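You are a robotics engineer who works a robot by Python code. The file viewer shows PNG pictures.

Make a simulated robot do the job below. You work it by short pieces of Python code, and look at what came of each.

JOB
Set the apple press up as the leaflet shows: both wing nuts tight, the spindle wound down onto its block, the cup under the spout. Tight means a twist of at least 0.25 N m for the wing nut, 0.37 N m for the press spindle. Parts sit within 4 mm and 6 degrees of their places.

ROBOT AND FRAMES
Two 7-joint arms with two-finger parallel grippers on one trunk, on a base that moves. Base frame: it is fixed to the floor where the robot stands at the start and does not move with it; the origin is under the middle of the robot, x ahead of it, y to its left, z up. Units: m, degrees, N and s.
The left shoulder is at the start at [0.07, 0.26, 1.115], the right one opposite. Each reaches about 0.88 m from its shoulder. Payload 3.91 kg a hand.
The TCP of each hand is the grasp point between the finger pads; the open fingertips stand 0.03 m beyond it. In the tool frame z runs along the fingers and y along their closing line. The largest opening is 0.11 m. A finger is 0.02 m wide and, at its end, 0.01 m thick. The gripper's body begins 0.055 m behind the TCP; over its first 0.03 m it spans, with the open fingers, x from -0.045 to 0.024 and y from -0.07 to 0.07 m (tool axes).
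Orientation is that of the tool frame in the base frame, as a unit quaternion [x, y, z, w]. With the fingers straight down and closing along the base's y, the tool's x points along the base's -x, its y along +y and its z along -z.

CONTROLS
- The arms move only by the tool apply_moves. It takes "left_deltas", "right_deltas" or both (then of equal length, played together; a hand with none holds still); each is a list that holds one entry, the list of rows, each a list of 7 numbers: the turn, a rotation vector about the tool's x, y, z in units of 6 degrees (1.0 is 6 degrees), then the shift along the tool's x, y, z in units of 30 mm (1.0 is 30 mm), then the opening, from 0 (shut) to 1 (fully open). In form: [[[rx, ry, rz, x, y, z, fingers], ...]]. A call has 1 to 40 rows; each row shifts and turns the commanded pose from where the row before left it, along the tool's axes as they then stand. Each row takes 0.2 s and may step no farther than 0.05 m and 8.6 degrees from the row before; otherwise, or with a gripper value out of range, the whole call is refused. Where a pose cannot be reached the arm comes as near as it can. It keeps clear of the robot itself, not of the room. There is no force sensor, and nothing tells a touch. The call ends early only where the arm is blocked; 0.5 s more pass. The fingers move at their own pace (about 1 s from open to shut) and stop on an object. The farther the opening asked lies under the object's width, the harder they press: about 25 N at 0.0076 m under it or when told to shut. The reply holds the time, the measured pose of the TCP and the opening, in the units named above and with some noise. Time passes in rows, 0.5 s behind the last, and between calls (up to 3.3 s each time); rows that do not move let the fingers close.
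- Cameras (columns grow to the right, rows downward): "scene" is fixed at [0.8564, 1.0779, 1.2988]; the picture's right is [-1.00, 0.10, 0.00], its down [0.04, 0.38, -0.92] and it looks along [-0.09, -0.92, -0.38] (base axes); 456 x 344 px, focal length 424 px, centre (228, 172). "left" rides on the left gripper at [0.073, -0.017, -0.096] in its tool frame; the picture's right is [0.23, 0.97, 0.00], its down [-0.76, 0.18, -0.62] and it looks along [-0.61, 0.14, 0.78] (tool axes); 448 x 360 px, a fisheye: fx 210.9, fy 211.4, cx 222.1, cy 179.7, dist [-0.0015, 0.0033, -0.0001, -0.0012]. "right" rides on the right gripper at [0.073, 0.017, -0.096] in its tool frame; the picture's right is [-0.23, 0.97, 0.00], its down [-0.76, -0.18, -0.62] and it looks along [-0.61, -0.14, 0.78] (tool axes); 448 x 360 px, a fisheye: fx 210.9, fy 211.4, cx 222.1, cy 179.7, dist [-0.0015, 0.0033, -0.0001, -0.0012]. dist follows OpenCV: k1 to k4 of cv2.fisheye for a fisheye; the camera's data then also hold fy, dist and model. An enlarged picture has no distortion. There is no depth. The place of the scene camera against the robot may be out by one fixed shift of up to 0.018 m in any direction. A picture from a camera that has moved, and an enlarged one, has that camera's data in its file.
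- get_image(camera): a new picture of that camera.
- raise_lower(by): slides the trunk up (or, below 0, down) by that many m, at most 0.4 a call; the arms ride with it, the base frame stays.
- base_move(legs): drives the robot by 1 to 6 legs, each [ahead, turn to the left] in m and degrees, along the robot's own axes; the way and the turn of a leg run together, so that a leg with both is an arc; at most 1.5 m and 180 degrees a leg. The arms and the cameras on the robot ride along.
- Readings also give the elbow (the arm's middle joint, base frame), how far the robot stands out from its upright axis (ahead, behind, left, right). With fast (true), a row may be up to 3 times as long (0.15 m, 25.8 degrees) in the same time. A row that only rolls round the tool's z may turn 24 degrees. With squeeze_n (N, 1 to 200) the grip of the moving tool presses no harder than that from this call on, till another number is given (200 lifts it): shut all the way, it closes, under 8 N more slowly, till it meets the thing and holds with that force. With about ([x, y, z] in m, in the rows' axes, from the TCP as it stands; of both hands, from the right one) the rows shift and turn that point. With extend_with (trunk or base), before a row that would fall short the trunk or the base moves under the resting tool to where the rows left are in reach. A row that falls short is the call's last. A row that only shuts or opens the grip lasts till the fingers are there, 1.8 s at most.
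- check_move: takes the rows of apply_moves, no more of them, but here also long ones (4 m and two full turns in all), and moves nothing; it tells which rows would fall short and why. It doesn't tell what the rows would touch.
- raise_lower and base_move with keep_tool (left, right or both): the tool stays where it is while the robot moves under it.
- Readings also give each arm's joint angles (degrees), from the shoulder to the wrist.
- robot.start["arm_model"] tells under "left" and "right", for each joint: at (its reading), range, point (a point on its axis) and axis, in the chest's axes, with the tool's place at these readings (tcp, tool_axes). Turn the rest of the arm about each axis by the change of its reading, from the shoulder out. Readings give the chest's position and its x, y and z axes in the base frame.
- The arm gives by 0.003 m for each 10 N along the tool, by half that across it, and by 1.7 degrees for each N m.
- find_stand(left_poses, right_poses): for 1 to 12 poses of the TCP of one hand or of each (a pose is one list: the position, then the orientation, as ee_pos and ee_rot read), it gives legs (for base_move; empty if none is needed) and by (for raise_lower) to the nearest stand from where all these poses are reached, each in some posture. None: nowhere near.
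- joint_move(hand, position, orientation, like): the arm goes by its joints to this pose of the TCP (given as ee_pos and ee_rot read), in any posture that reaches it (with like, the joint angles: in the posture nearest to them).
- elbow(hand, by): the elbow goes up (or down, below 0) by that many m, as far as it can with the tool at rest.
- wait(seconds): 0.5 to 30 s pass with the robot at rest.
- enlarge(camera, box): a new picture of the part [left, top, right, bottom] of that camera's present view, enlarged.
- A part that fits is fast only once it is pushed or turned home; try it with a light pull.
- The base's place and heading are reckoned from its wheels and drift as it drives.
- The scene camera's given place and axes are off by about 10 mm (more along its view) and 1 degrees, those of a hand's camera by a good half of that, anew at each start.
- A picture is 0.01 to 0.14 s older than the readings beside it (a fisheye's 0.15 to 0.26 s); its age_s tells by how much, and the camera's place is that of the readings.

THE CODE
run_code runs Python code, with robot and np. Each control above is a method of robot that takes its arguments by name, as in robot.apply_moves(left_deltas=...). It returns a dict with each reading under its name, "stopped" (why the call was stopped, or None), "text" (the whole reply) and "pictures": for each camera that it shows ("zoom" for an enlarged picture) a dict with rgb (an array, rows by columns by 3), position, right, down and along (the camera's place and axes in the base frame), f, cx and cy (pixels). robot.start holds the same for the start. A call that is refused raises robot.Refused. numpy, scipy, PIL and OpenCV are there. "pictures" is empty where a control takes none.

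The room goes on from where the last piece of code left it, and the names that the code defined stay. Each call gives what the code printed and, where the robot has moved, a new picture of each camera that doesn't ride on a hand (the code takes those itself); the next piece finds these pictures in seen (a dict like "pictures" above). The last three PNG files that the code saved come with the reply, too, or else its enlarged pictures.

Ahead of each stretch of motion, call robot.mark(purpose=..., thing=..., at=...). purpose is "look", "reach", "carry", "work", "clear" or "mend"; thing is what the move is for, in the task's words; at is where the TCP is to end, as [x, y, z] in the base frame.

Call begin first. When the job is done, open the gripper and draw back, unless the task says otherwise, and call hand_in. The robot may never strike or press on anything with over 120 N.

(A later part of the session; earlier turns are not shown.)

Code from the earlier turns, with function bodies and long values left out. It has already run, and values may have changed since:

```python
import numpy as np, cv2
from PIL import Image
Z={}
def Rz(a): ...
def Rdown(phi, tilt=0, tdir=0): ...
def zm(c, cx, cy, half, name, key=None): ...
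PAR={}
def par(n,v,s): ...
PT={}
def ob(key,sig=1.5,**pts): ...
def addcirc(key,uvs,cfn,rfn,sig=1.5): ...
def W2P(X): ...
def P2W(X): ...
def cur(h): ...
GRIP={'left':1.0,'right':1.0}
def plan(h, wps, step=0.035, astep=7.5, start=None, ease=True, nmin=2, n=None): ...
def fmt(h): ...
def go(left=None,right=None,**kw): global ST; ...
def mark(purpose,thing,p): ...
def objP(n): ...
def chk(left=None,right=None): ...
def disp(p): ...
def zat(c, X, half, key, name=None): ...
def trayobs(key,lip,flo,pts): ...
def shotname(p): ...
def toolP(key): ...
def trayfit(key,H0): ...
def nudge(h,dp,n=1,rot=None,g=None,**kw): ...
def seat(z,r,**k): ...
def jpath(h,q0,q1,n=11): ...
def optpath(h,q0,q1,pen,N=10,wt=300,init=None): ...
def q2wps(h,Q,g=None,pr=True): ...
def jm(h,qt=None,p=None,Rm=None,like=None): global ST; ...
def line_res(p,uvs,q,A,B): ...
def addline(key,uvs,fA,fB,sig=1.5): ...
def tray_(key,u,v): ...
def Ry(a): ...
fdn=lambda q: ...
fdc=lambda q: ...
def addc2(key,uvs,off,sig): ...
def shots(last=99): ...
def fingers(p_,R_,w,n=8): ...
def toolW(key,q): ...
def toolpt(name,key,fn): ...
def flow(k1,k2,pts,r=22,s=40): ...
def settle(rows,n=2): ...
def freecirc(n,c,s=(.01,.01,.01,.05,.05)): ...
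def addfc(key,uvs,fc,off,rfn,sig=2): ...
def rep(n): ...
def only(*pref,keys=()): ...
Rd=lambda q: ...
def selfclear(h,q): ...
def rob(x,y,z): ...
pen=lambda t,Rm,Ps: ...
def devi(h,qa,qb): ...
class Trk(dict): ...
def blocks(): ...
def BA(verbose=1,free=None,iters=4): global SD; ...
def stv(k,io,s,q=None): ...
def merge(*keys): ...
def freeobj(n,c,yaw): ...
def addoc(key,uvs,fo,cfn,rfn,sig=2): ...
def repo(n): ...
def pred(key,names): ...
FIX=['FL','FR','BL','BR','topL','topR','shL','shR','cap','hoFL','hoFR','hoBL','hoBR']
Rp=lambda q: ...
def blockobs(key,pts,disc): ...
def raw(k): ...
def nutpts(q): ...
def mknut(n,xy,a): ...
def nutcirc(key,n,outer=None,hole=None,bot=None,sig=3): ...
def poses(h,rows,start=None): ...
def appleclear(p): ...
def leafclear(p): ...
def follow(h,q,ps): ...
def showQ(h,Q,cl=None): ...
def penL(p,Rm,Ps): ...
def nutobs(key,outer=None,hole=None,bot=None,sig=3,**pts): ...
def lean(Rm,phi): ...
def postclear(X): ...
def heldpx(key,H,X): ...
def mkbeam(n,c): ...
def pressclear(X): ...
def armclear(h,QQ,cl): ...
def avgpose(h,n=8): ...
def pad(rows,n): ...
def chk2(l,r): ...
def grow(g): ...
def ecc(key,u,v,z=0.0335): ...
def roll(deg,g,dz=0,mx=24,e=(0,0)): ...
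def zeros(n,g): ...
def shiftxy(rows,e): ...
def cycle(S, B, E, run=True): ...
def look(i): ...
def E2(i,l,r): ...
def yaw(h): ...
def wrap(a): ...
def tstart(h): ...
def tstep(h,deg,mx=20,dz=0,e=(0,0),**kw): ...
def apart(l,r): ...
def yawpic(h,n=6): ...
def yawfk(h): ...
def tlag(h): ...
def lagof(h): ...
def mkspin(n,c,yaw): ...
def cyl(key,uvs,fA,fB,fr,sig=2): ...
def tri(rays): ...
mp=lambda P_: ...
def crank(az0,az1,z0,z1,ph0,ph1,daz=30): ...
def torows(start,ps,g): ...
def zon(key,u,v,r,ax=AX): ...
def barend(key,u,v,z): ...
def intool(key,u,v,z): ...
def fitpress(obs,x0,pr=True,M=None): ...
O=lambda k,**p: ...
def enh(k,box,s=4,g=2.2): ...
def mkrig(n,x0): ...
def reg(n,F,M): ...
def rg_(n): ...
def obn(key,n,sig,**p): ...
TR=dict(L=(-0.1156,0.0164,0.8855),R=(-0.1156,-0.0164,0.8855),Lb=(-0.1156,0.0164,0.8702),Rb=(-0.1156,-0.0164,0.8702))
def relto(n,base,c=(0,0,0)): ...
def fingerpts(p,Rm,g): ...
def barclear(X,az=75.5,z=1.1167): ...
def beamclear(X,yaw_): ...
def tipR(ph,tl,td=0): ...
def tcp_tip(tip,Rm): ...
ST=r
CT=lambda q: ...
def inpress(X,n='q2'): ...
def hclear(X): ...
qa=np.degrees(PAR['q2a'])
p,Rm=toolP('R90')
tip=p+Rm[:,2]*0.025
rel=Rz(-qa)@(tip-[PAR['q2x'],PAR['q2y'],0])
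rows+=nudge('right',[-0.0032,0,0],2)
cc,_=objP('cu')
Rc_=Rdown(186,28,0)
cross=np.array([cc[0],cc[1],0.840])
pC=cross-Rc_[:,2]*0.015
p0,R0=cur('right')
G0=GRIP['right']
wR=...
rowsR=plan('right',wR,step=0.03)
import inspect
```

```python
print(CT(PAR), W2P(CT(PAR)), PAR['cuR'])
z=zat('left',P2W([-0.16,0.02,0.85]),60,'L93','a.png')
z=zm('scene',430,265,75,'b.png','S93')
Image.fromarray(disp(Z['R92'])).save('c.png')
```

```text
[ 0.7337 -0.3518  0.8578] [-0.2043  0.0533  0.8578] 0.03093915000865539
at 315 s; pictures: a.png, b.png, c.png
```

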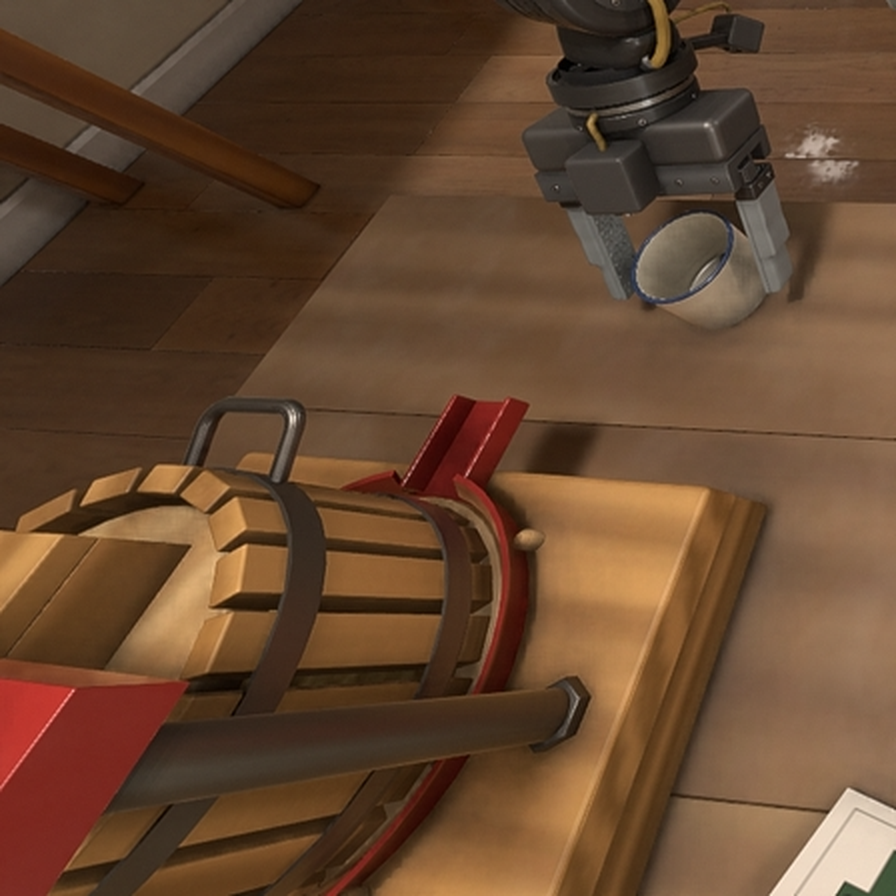

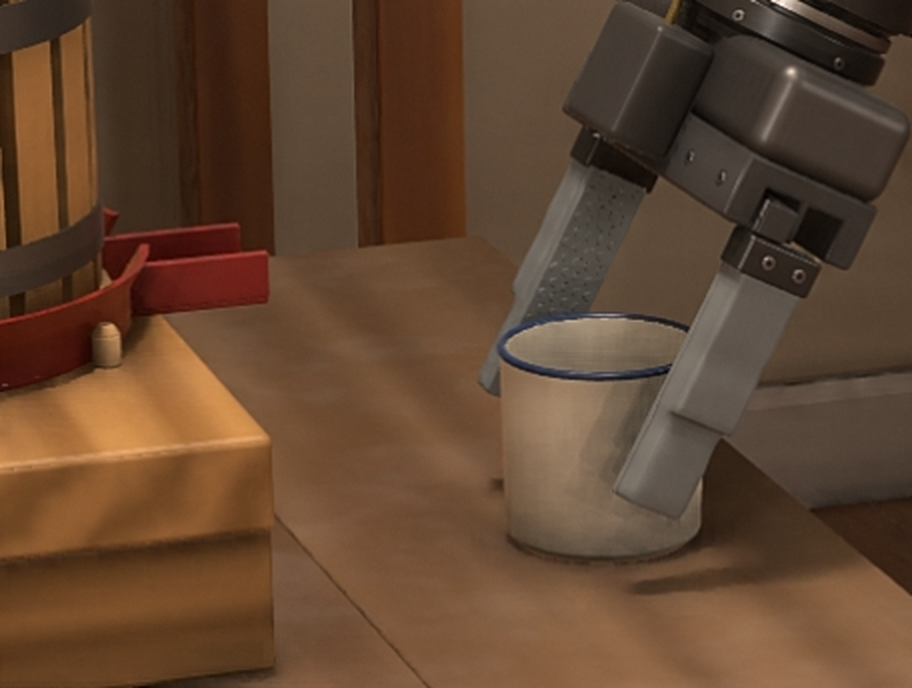

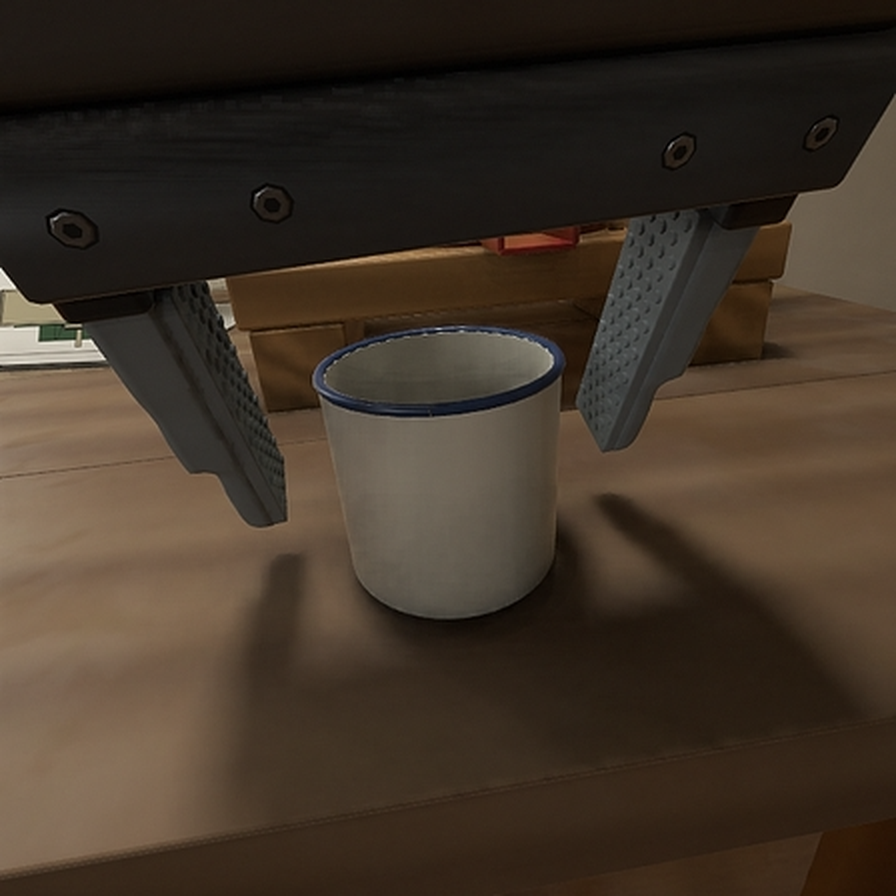

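```python
pred('R92',[n for n in PT if n.startswith('q2') or n.startswith('t3') or n.startswith('tr')])
print([n for n in PT][-80:])
```

```text
R92 q2FL=(226,275), q2FR=(792,224), q2BL=(288,241), q2BR=(636,211), q2hoFL=(342,253), q2hoFR=(423,243), q2hoBL=(320,247), q2hoBR=(393,239), q2cap=(362,178), q2v10ip=(450,25), q2v10im=(476,23), q2v10op=(449,29), q2v10om=(473,27), q2v11ip=(422,24), q2v11im=(446,25), q2v11op=(417,28), q2v11om=(440,29), q2v12ip=(397,20), q2v12im=(418,24), q2v12op=(389,24), q2v12om=(409,27), q2v13ip=(377,14), q2v13im=(393,20), q2v13op=(365,17), q2v13om=(382,23), q2v14ip=(365,4), q2v14im=(375,12), q2v14op=(350,6), q2v14om=(360,15), q2v15im=(364,2), q2v15om=(348,3), q2v6ip=(566,1), q2v6op=(578,2), q2v7ip=(540,11), q2v7im=(562,3), q2v7op=(549,13), q2v7om=(571,5), q2v8ip=(511,18), q2v8im=(535,12), q2v8op=(516,21), q2v8om=(540,15), q2v9ip=(481,23), q2v9im=(506,19), q2v9op=(482,26), q2v9om=(507,23), q2s3L=(494,218), q2s3R=(576,211), q2s3Lb=(495,258), q2s3Rb=(575,251), q2pinFL=(392,227), q2pinFR=(618,207), q2pinBL=(389,216), q2pinBR=(550,202), q2foL=(267,414), q2fiL=(355,405), q2foR=(760,360), q2fiR=(681,369), tray2L=(516,216), tray2R=(594,209), tray2Lb=(516,256), tray2Rb=(593,248), tray3L=(498,217), tray3R=(579,211), tray3Lb=(499,258), tray3Rb=(578,250)
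['bask3v12ip', 'bask3v12im', 'bask3v12op', 'bask3v12om', 'bask3v13ip', 'bask3v13im', 'bask3v13op', 'bask3v13om', 'bask3v14ip', 'bask3v14im', 'bask3v14op', 'bask3v14om', 'bask3v15ip', 'bask3v15im', 'bask3v15op', 'bask3v15om', 'bask3v16ip', 'bask3v16im', 'bask3v16op', 'bask3v16om', 'bask3v17ip', 'bask3v17im', 'bask3v17op', 'bask3v17om', 'bask3v18ip', 'bask3v18im', 'bask3v18op', 'bask3v18om', 'bask3v19ip', 'bask3v19im', 'bask3v19op', 'bask3v19om', 'bask3v0ip', 'bask3v0im', 'bask3v0op', 'bask3v0om', 'bask3v1ip', 'bask3v1im', 'bask3v1op', 'bask3v1om', 'bask3v2ip', 'bask3v2im', 'bask3v2op', 'bask3v2om', 'bask3v3ip', 'bask3v3im', 'bask3v3op', 'bask3v3om', 'bask3v4ip', 'bask3v4im', 'bask3v4op', 'bask3v4om', 'bask3v5ip', 'bask3v5im', 'bask3v5op', 'bask3v5om', 'bask3v6ip', 'bask3v6im', 'bask3v6op', 'bask3v6om', 'bask3v7ip', 'bask3v7im', 'bask3v7op', 'bask3v7om', 'bask3v8ip', 'bask3v8im', 'bask3v8op', 'bask3v8om', 'bask3v9ip', 'bask3v9im', 'bask3v9op', 'bask3v9om', 'blk3BL', 'blk3FL', 'blk3FR', 'blk3BR', 'tray3L', 'tray3R', 'tray3Lb', 'tray3Rb']
at 315 s; pictures: none, as the robot has not moved
```

```python
addcirc('R92',[(312,380),(340,345),(450,326),(540,336),(566,362),(530,398),(430,417),(345,408)],CT,lambda q:q['cuR'],2.0)
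ob('R92',2.0,q2FR=(791,223),q2foR=(761,359))
BA(1)
print(W2P(CT(PAR)),PAR['cuR'],[ (k,round(PAR[k],4)) for k in PAR if k.startswith('cu')])
pt,Rt=toolP('R92');print(pt,Rt[:,2],Rt[:,1]);print(cur('right')[0])
print(inpress([-0.1225,0,0]))
print('cup in tool',Rt.T@(W2P(CT(PAR))-pt))
```

```text
L1base fiR [-3.8 -0.1]
R1base fiR [3.8 0.1]
R1base hobFR [0.4 5. ]
R21c bkBR [-4.7 -6. ]
L28n n1Eml [13.9 21. ]
L70 k0FL [  0.7 -15.8]
R70 bpRtF [-15.6   8.7]
R80 k1BR [7.8 3.1]
L45 k0BL [  8.2 -14.7]
X157 [-0.3  3.4  2.   1.6 -0.6  1.2  1.   0.2]
rms 0.76
[-0.2043  0.0533  0.8578] 0.030962918609454358 [('cux', np.float64(0.7336)), ('cuy', np.float64(-0.3518)), ('cua', np.float64(0.2269)), ('cuR', np.float64(0.031)), ('cuh', np.float64(0.0573))]
[-0.2085  0.0529  0.8521] [ 0.4671  0.0032 -0.8842] [-0.0868  0.9953 -0.0423]
[-0.2085  0.0537  0.8534]
[-0.1206  0.0008  0.    ]
cup in tool [-0.0064 -0.0002 -0.0031]
at 315 s; pictures: none, as the robot has not moved
```

```python
for a in [(186,28,0),(186,28,6),(183,28,3),(180,28,0)]:
    R_=Rdown(*a);print(a,np.round(R_[:,1],3),np.round(R_[:,2],3))
Rl=Rdown(186,28,6)
p0,R0=cur('right')
tgt=inpress([-0.1225,0,0]);cup=W2P(CT(PAR));d=np.r_[(tgt-cup)[:2],0];print(d)
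rows=plan('right',[(p0,Rl,None),(p0+[0.005,-0.01,0.008],None,None),(p0+d+[-0.03,0,0.007],None,None),(p0+d+[0,0,0.003],None,None)])
print(chk(right=rows))
```

```text
(186, 28, 0) [-0.092  0.995 -0.049] [ 0.469  0.    -0.883]
(186, 28, 6) [-0.105  0.995 -0.   ] [ 0.467  0.049 -0.883]
(183, 28, 3) [-0.052  0.999  0.   ] [ 0.469  0.025 -0.883]
(180, 28, 0) [0. 1. 0.] [ 0.469  0.    -0.883]
[ 0.0837 -0.0525  0.    ]
CHK every row is in reach
True
at 315 s; pictures: scene
```

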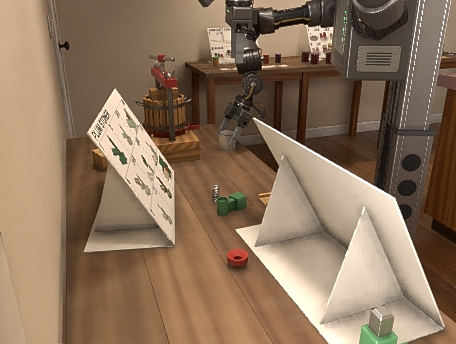

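```python
p0,R0=cur('right')
pg=p0+[0.0005,0.0003,0]
mark('reach','cup',pg)
rows=plan('right',[(pg,Rl,0.068)],n=2)+grow(0.0)
r=go(right=settle(rows,1),squeeze_n=15)
z=zm('scene',430,265,75,'a.png','S94')
z=zm('right',448,400,260,'b.png','R94')
```

```text
right: P[-0.2095  0.0532  0.8531] z[ 0.467  0.047 -0.883] xaz -173.8 open 0.0597 q [83.8, 2.9, -117.3, 101.3, -50.2, -36.4, 150.2] elbow [-0.366 -0.171  1.2  ]
t 317.1 stopped None chest z 1.2558
at 317 s; pictures: scene, a.png, b.png
```

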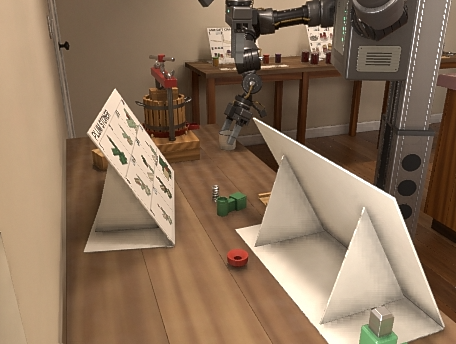

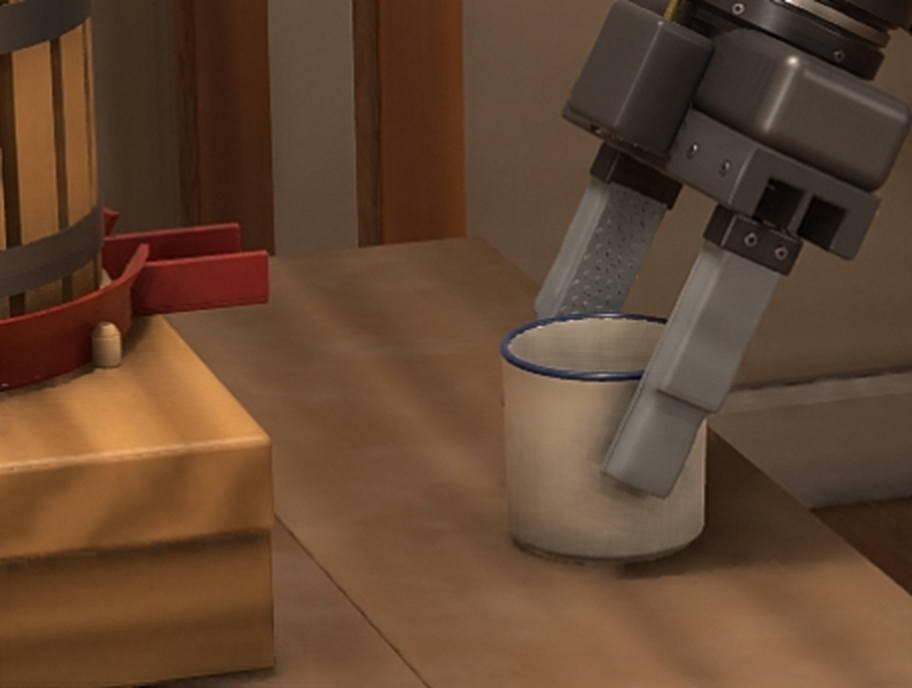

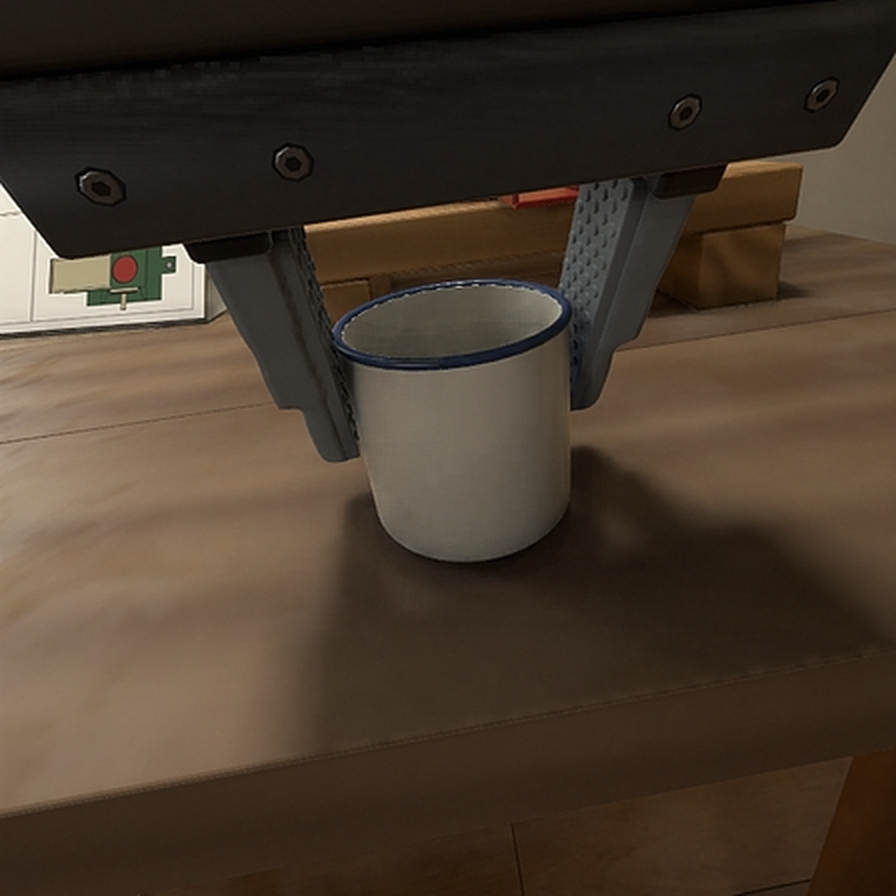

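```python
p0,R0=cur('right');PG=p0.copy()
d=np.array([0.0846,-0.0524,0])
mark('carry','cup',p0+d)
rows=plan('right',[(p0+0.08*d+[0,0,0.007],Rl,None),(p0+0.6*d+[-0.004,-0.006,0.007],None,None),(p0+d+[0,0,0.003],None,None)],step=0.018)
print(len(rows))
r=go(right=settle(rows,2))
z=zm('scene',400,265,75,'a.png','S95')
z=zm('right',448,400,260,'b.png','R95')
z=zat('left',P2W([-0.11,0.0,0.85]),40,'L95','c.png')
```

```text
8
right: P[-0.126   0.0019  0.8555] z[ 0.468  0.056 -0.882] xaz -174.1 open 0.0597 q [85.7, 4.9, -116.9, 84.5, -42.7, -22.2, 134.5] elbow [-0.37  -0.184  1.205]
t 319.2 stopped None chest z 1.2457
at 319 s; pictures: scene, a.png, b.png, c.png
```

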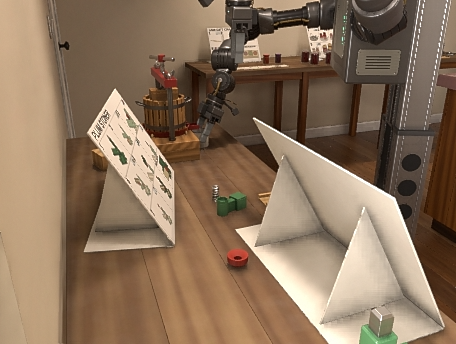

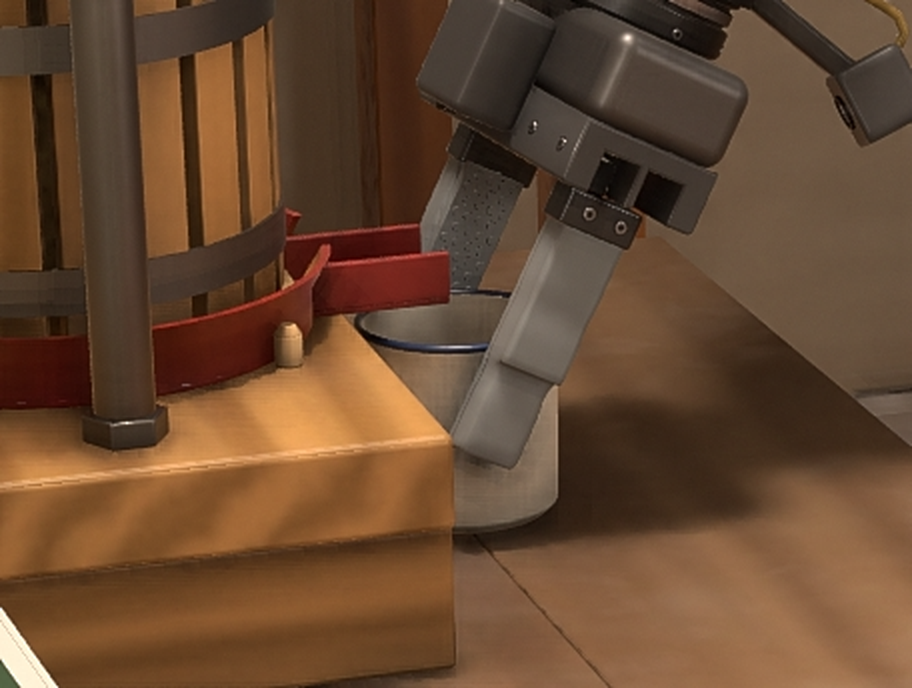

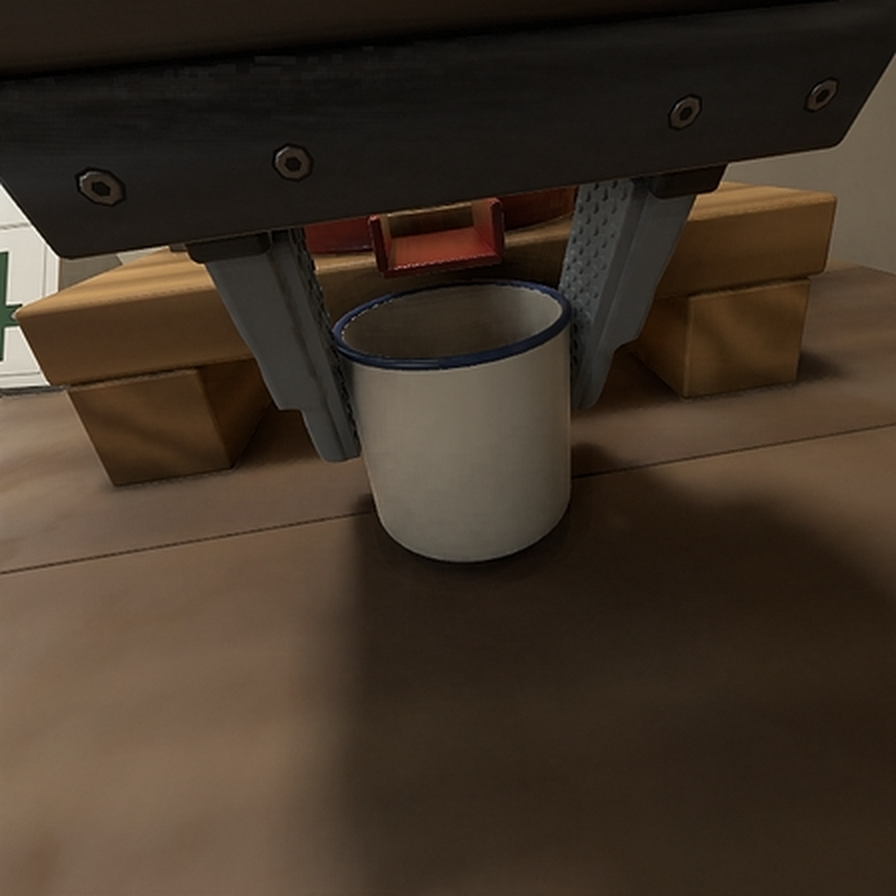

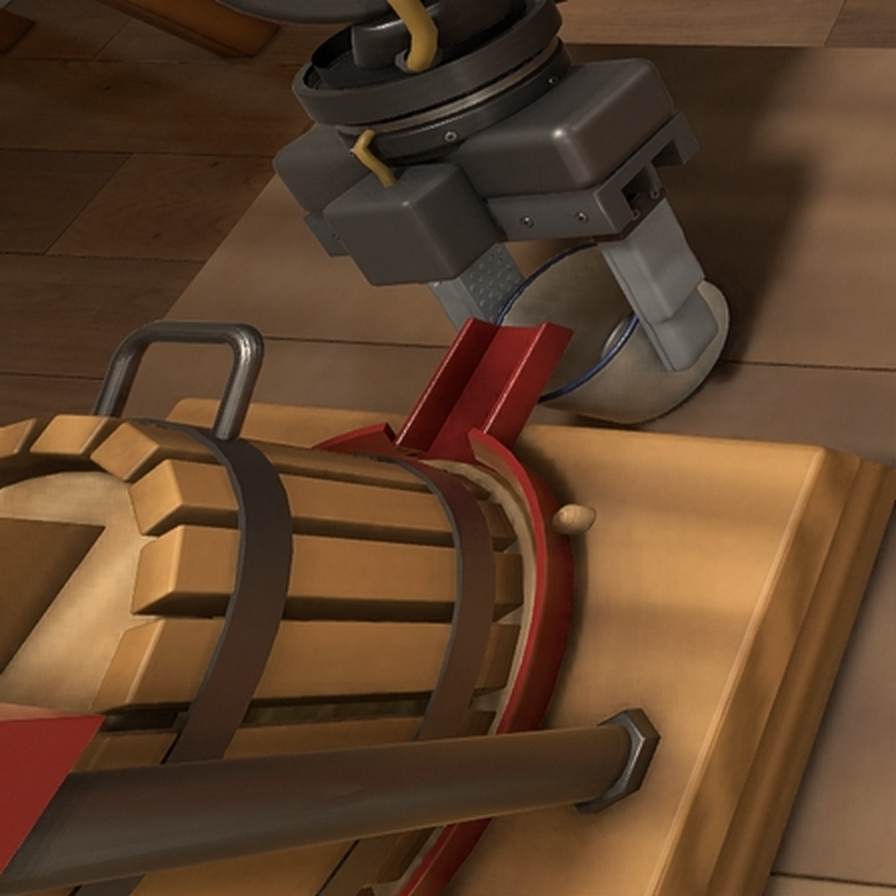

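```python
nm=['q2FL','q2FR','q2foL','q2fiL','q2foR','q2fiR','tray3L','tray3R','tray3Lb','tray3Rb','q2pinFL']
for k in ('R95','S95','L95'): pred(k,nm)
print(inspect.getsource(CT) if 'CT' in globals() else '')
def crop(key,box,name,s=3):
    im=Image.fromarray(disp(Z[key])).crop(box);im=im.resize((im.width*s,im.height*s),Image.BICUBIC)
    a=np.asarray(im).astype(float);a=255*(a/255)**0.7;Image.fromarray(a.astype(np.uint8)).save(name)
crop('R95',(300,170,620,410),'a.png');crop('S95',(300,200,600,420),'b.png');crop('L95',(440,220,760,440),'c.png')
```

```text
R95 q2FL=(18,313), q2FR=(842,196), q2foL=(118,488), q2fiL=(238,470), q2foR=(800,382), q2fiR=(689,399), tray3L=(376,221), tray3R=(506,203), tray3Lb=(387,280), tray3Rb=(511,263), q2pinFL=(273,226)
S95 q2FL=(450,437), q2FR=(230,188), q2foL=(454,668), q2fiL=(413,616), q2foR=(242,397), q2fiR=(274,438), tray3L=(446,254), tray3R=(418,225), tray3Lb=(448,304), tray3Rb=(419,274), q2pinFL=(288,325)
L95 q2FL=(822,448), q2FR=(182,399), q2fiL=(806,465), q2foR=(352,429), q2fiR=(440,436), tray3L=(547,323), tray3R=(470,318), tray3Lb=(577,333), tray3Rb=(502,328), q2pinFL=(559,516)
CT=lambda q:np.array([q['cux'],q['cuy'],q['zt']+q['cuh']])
at 319 s; pictures: a.png, b.png, c.png
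```

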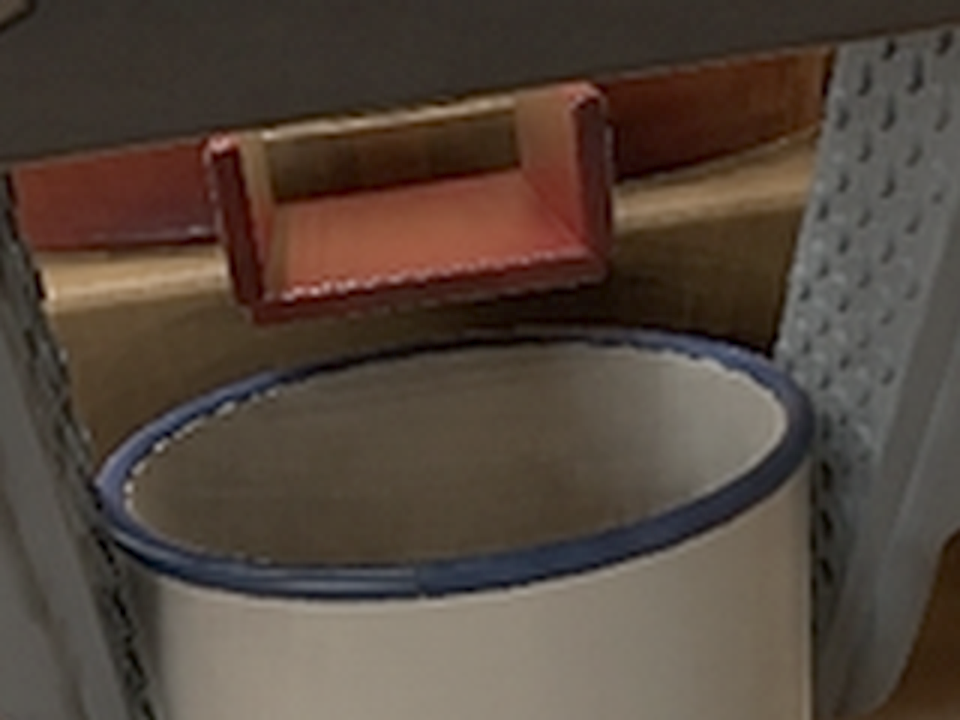

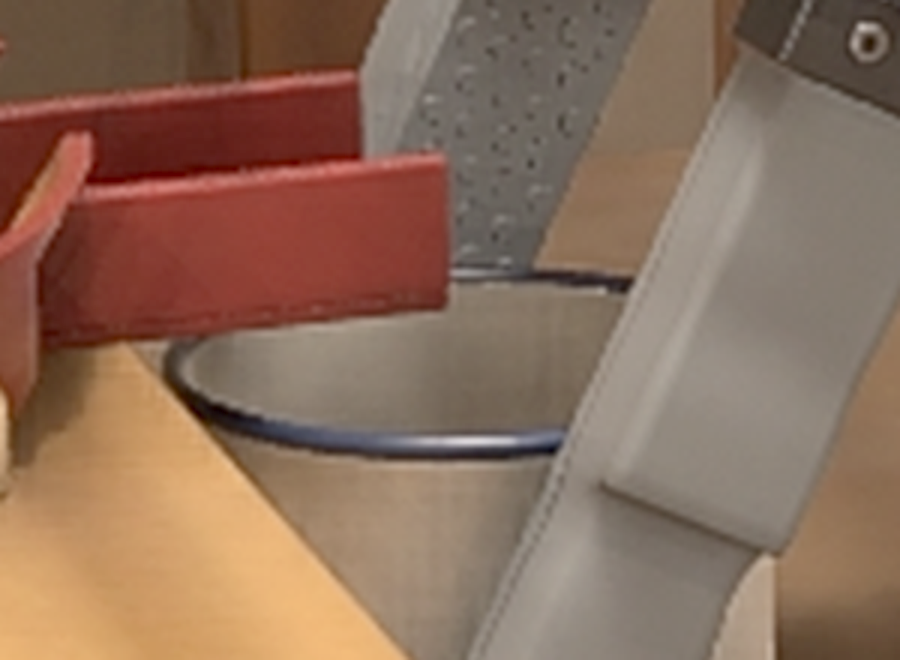

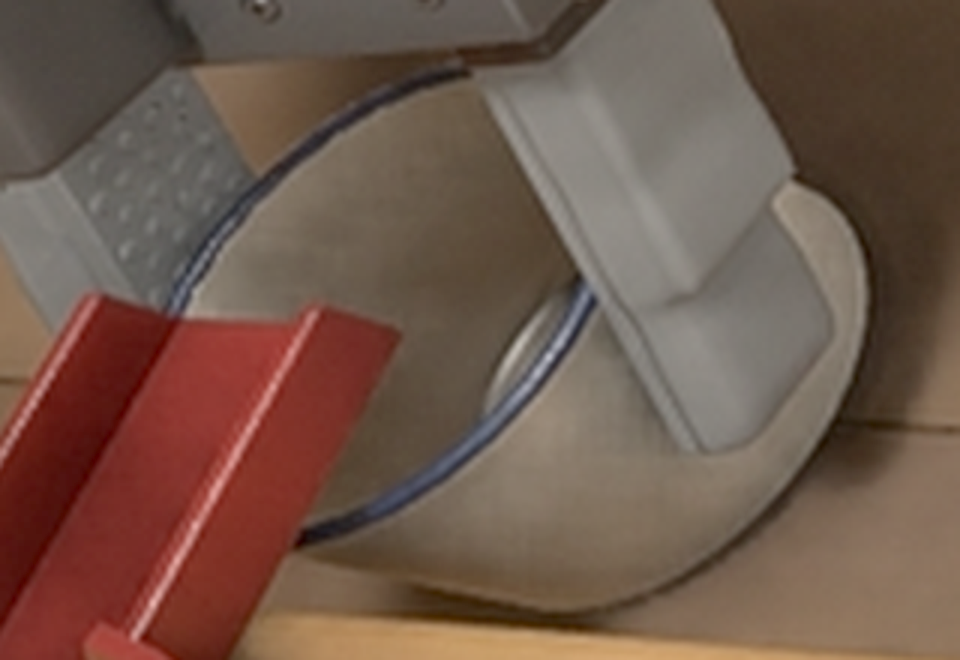

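```python
w=P2W(inpress([-0.1225,0,0.860]))
par('cup5x',w[0],0.01);par('cup5y',w[1],0.01);par('cup5z',w[2],0.005);par('cup5r',0.030,0.002)
C5=lambda q:np.array([q['cup5x'],q['cup5y'],q['cup5z']])
f=lambda o,l:[(o[0]+u/3,o[1]+v/3) for u,v in l]
addcirc('R95',f((300,170),[(110,490),(170,420),(280,378),(500,337),(660,338),(760,367),(800,420),(760,480),(620,545),(420,582),(260,582),(150,550)]),C5,lambda q:q['cup5r'],1.5)
addcirc('S95',f((300,200),[(172,370),(205,408),(300,437),(440,447),(550,440),(470,274),(560,278),(620,284)]),C5,lambda q:q['cup5r'],1.0)
addcirc('L95',f((440,220),[(175,300),(215,240),(300,155),(380,97),(455,68),(588,295),(545,365),(480,440),(400,497),(310,533)]),C5,lambda q:q['cup5r'],1.0)
ob('R95',1.5,q2FL=(15,315),q2FR=(837,196),q2foL=(114,486),q2fiL=(233,469),q2foR=(795,382),q2fiR=(686,398),tray3L=(369,217),tray3R=(502,199),tray3Lb=(382,279),tray3Rb=(504,263))
ob('L95',1.5,q2FL=(822,447),tray3L=(548,321),tray3R=(468,318),tray3Lb=(574,331))
ob('S95',1.0,tray3L=(448,252),tray3R=(420,224),tray3Lb=(449,303),q2foL=(454,667))
BA(0)
c=W2P(C5(PAR));print(c,PAR['cup5r'],SD['cup5x'],SD['cup5y'],SD['cup5z'])
rel=Rz(-np.degrees(PAR['q2a']))@(c-[PAR['q2x'],PAR['q2y'],0]);print('rel',rel, 'target',inpress([-0.1225,0,0]))
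for n in ('tray3L','tray3R','q2FL','q2FR'):
    X=W2P(PT[n](PAR));print(n,Rz(-np.degrees(PAR['q2a']))@(X-[PAR['q2x'],PAR['q2y'],0]))
for k in ('R95','S95','L95'): pred(k,nm)
print([k for k in Z if 'leaf' in k.lower() or k.startswith('F') or k.startswith('LF')], list(Z)[:30])
```

```text
rms 0.76
[-0.1203  0.001   0.8599] 0.029577758460755443 0.0006920466495510215 0.0008661420303344361 0.00013724816579050662
rel [-0.1222  0.0003  0.8599] target [-0.1206  0.0007  0.    ]
tray3L [-0.1157  0.0167  0.8855]
tray3R [-0.1157 -0.0161  0.8855]
q2FL [-0.0841  0.1338  0.869 ]
q2FR [-0.0842 -0.1334  0.869 ]
R95 q2FL=(13,312), q2FR=(838,195), q2foL=(114,487), q2fiL=(234,468), q2foR=(795,381), q2fiR=(685,398), tray3L=(371,220), tray3R=(500,202), tray3Lb=(382,279), tray3Rb=(506,262), q2pinFL=(269,225)
S95 q2FL=(451,437), q2FR=(230,188), q2foL=(454,667), q2fiL=(413,616), q2foR=(242,397), q2fiR=(274,437), tray3L=(448,253), tray3R=(419,224), tray3Lb=(449,304), tray3Rb=(421,274), q2pinFL=(289,325)
L95 q2FL=(821,447), q2FR=(180,398), q2fiL=(805,464), q2foR=(350,429), q2fiR=(439,436), tray3L=(546,321), tray3R=(469,316), tray3Lb=(576,331), tray3Rb=(501,326), q2pinFL=(558,516)
[] ['a', 'b', 'c', 'd', 'e', 'f', 'g', 'h', 'i', 'j', 'k', 'l', 'm', 'n', 'o', 'p', 'top', 'fin', 'q', 'L1base', 'R1base', 'L1tray', 'L1bask', 'L1spin', 'L1front', 'Lf1', 'Lf2', 'Rf1', 'Rf2', 'R1front']
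at 319 s; pictures: none, as the robot has not moved
```

```python
Image.fromarray(disp(Z['top'])).save('a.png');Image.fromarray(disp(Z['fin'])).save('b.png')
print(Z['top']['cam'],Z['fin']['cam'],PAR['zt']+PAR['cuh'])
```

```text
Traceback (most recent call last):
  File "code235", line 1, in <module>
    Image.fromarray(disp(Z['top'])).save('a.png');Image.fromarray(disp(Z['fin'])).save('b.png')
                    ~~~~^^^^^^^^^^
  File "code31", line 5, in disp
    if p['cam']!='scene': im=im.rotate(180)
       ~^^^^^^^
KeyError: 'cam'
at 319 s; pictures: none, as the robot has not moved
```

```python
for k,n in (('top','a.png'),('fin','b.png')):
    im=Image.fromarray(np.asarray(Z[k]['rgb']).astype(np.uint8));im.resize((im.width*2,im.height*2),Image.BICUBIC).save(n)
print(PAR['zt']+PAR['cuh'])
```

```text
0.8577546488813776
at 319 s; pictures: a.png, b.png
```

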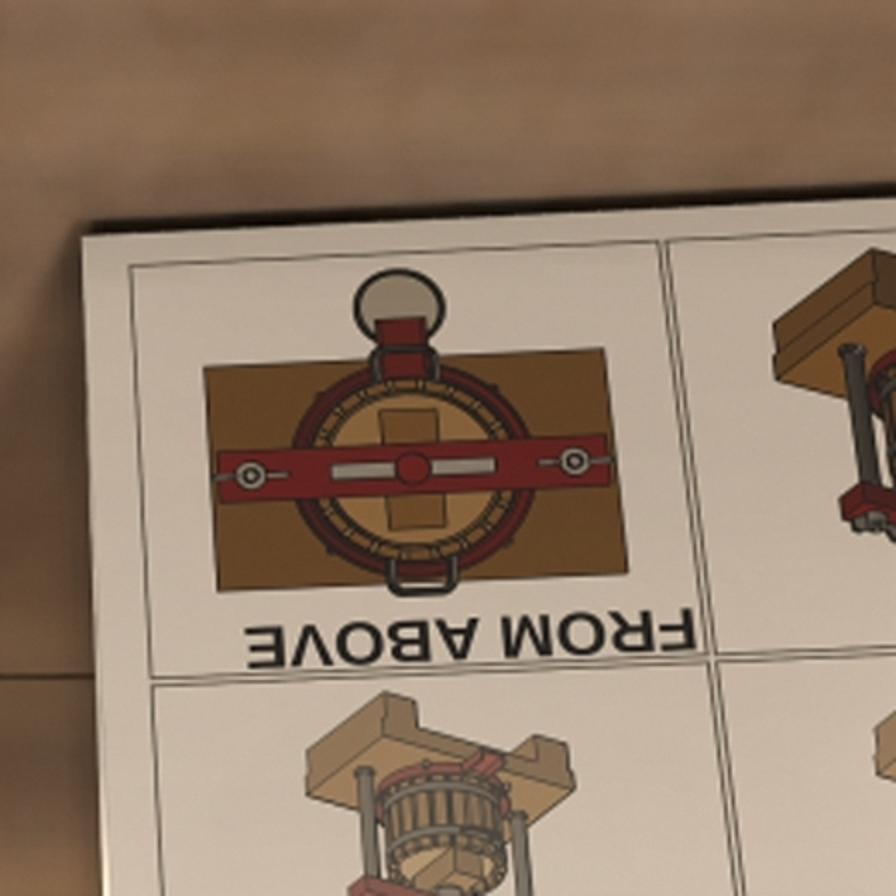

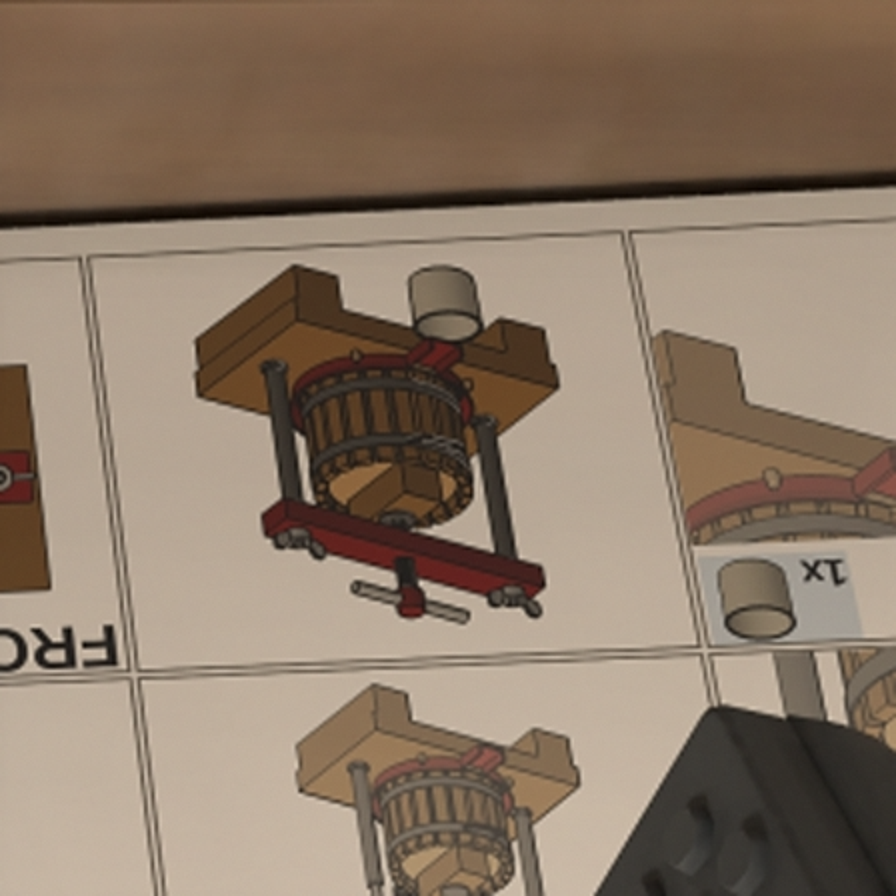

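```python
p0,R0=cur('right')
pd=p0+[-0.0008,-0.0002,-0.0025]
mark('carry','cup',pd)
r=go(right=settle(plan('right',[(pd,None,None)],n=2),1))
z=zm('scene',400,265,75,'a.png','S96')
z=zm('right',448,400,260,'b.png','R96')
p1,R1=cur('right')
pe=p1+[-0.12,-0.012,0.13]
rows_out=grow(0.075)+grow(0.088)+zeros(1,0.088)
G0=GRIP['right'];GRIP['right']=0.8
rows_out+=plan('right',[(p1-0.04*R1[:,2]+[-0.004,0,0],None,None),(pe,None,None)],step=0.03)
GRIP['right']=G0
print(chk(right=rows_out))
```

```text
right: P[-0.1264  0.001   0.8532] z[ 0.469  0.052 -0.881] xaz -174.0 open 0.0597 q [85.5, 4.8, -116.9, 84.2, -42.5, -22.3, 134.3] elbow [-0.371 -0.184  1.202]
t 319.9 stopped None chest z 1.2457
CHK every row is in reach
True
at 320 s; pictures: scene, a.png, b.png
```

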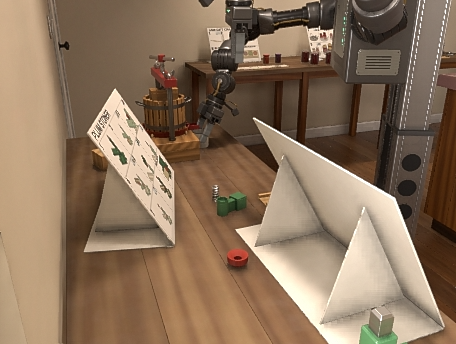

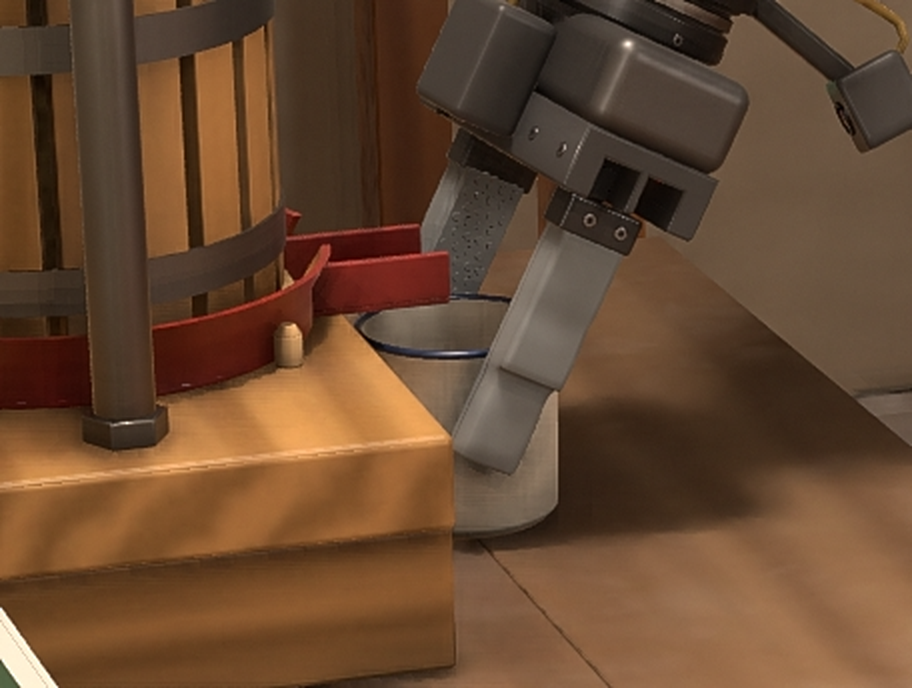

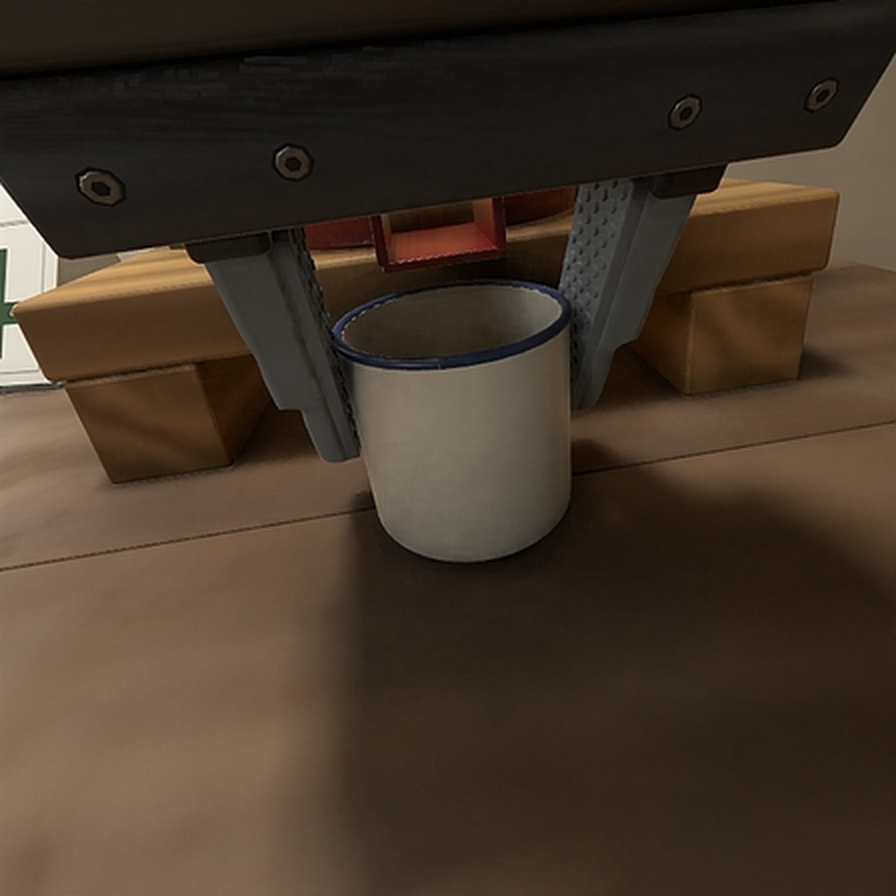

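```python
p1,R1=cur('right')
pe=p1+[-0.12,-0.012,0.13]
mark('clear','cup',pe)
G0=GRIP['right'];GRIP['right']=0.8
rows_out=grow(0.088)+plan('right',[(p1-0.04*R1[:,2]+[-0.004,0,0],None,None),(pe,None,None)],step=0.03)
GRIP['right']=G0
r=go(right=settle(rows_out,1))
z=zm('scene',400,265,75,'a.png','S97')
z=zat('right',P2W([-0.11,0.0,0.85]),70,'R97','b.png')
z=zat('left',P2W([-0.11,0.0,0.85]),40,'L97','c.png')
```

```text
right: P[-0.2489 -0.0114  0.9834] z[ 0.469  0.052 -0.881] xaz -174.0 open 0.0881 q [100.8, 15.3, -111.3, 122.3, -60.1, -27.7, 161.3] elbow [-0.408 -0.243  1.31 ]
t 322.7 stopped None chest z 1.2525
at 323 s; pictures: scene, a.png, b.png, c.png
```

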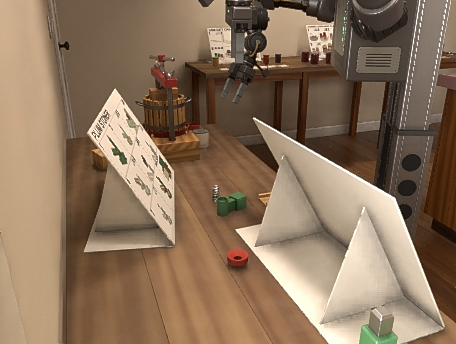

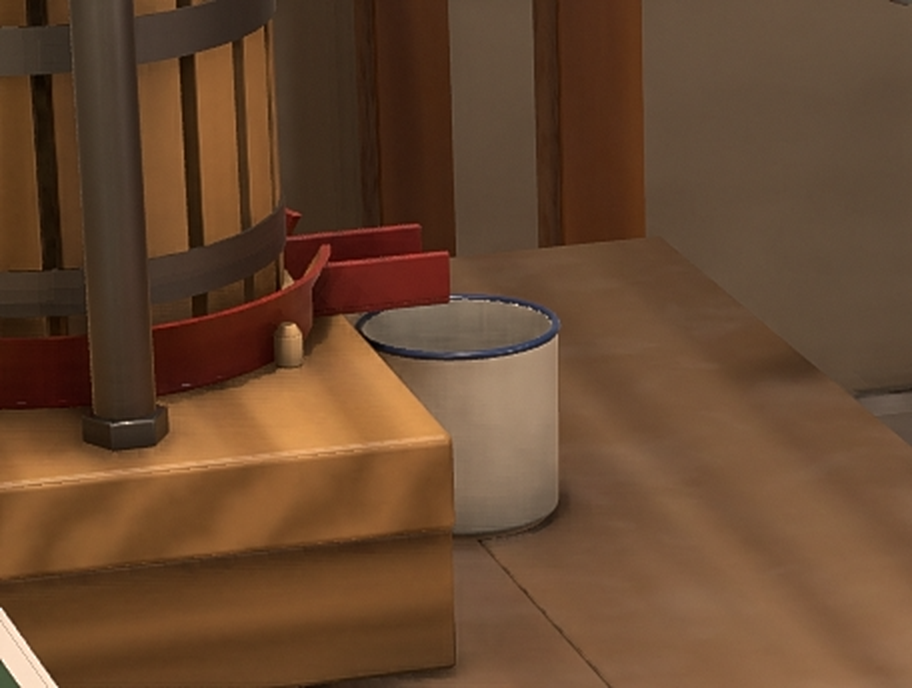

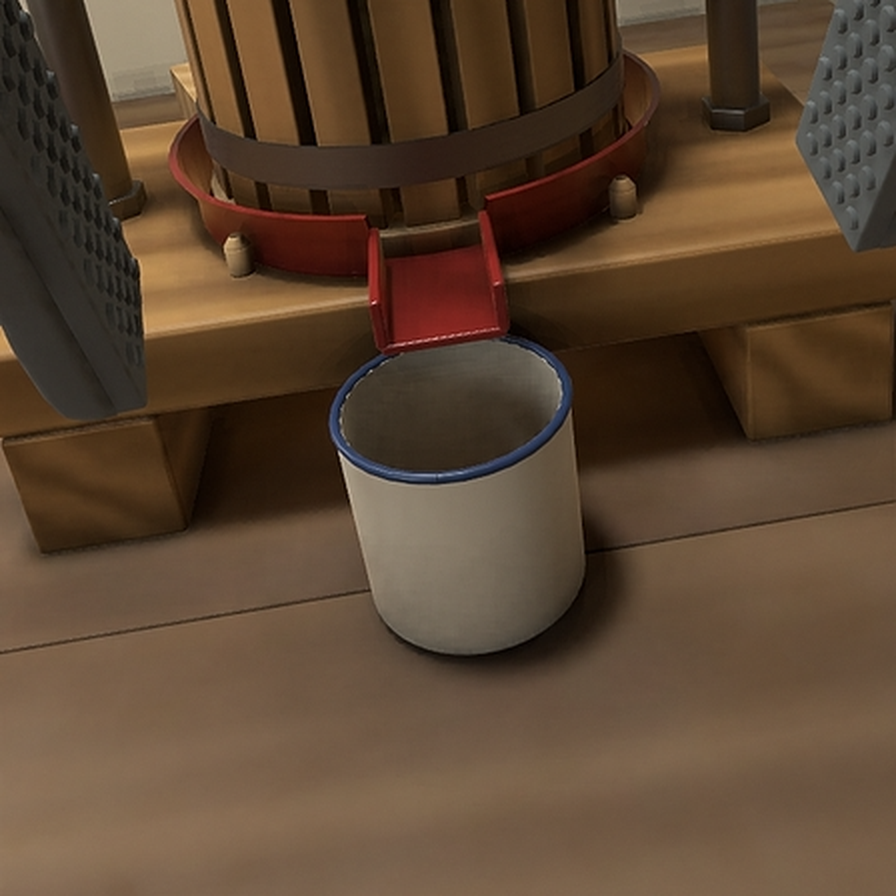

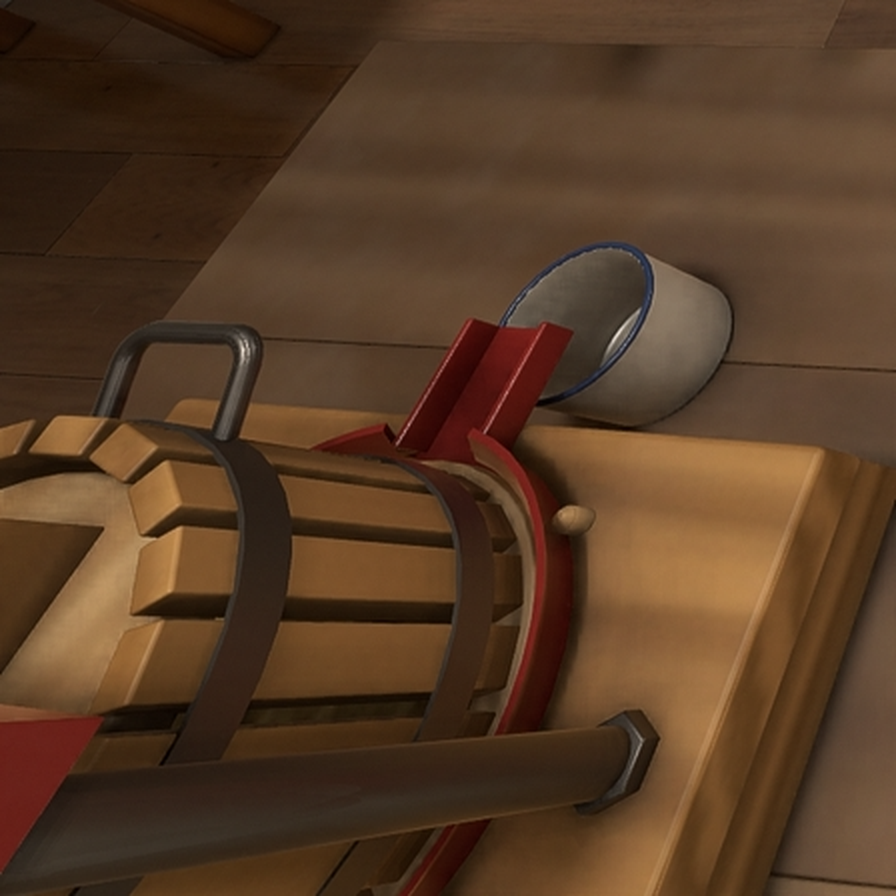

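```python
w=C5(PAR)
par('cup6x',w[0],0.01);par('cup6y',w[1],0.01);par('cup6z',w[2],0.005)
C6=lambda q:np.array([q['cup6x'],q['cup6y'],q['cup6z']])
addcirc('S97',[(358,328),(385,349),(440,356),(510,351),(550,335),(556,321),(520,301),(470,296)],C6,lambda q:q['cup5r'],1.5)
addcirc('R97',[(335,420),(350,380),(540,350),(568,385),(550,432),(500,465),(437,478),(370,468)],C6,lambda q:q['cup5r'],2)
addcirc('L97',[(504,320),(540,276),(590,248),(630,246),(650,275),(640,330),(600,376),(550,401)],C6,lambda q:q['cup5r'],1.5)
ob('R97',2,q2foL=(42,553),q2fiL=(187,530),q2fiR=(752,438),q2foR=(890,421),tray3Lb=(384,354),tray3Rb=(509,335))
BA(0)
c=W2P(C6(PAR));print('cup rel',Rz(-np.degrees(PAR['q2a']))@(c-[PAR['q2x'],PAR['q2y'],0]))
z=zm('scene',330,215,170,'a.png','S98')
z=zm('scene',330,165,75,'b.png','S99')
z=zat('left',P2W([0,0,0.98]),110,'L98','c.png')
print(fmt('left'));print(fmt('right'))
```

```text
rms 0.76
cup rel [-0.122   0.001   0.8582]
left: P[-0.1192  0.3761  1.1807] z[-0.001 -0.086 -0.996] xaz -10.5 open 0.0494 q [146.0, 48.7, -130.7, 120.5, -71.6, 32.0, -9.8] elbow [-0.223  0.627  1.461]
right: P[-0.249  -0.0113  0.9834] z[ 0.469  0.052 -0.881] xaz -174.0 open 0.0881 q [100.8, 15.3, -111.3, 122.3, -60.1, -27.7, 161.3] elbow [-0.409 -0.242  1.31 ]
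at 323 s; pictures: a.png, b.png, c.png
```

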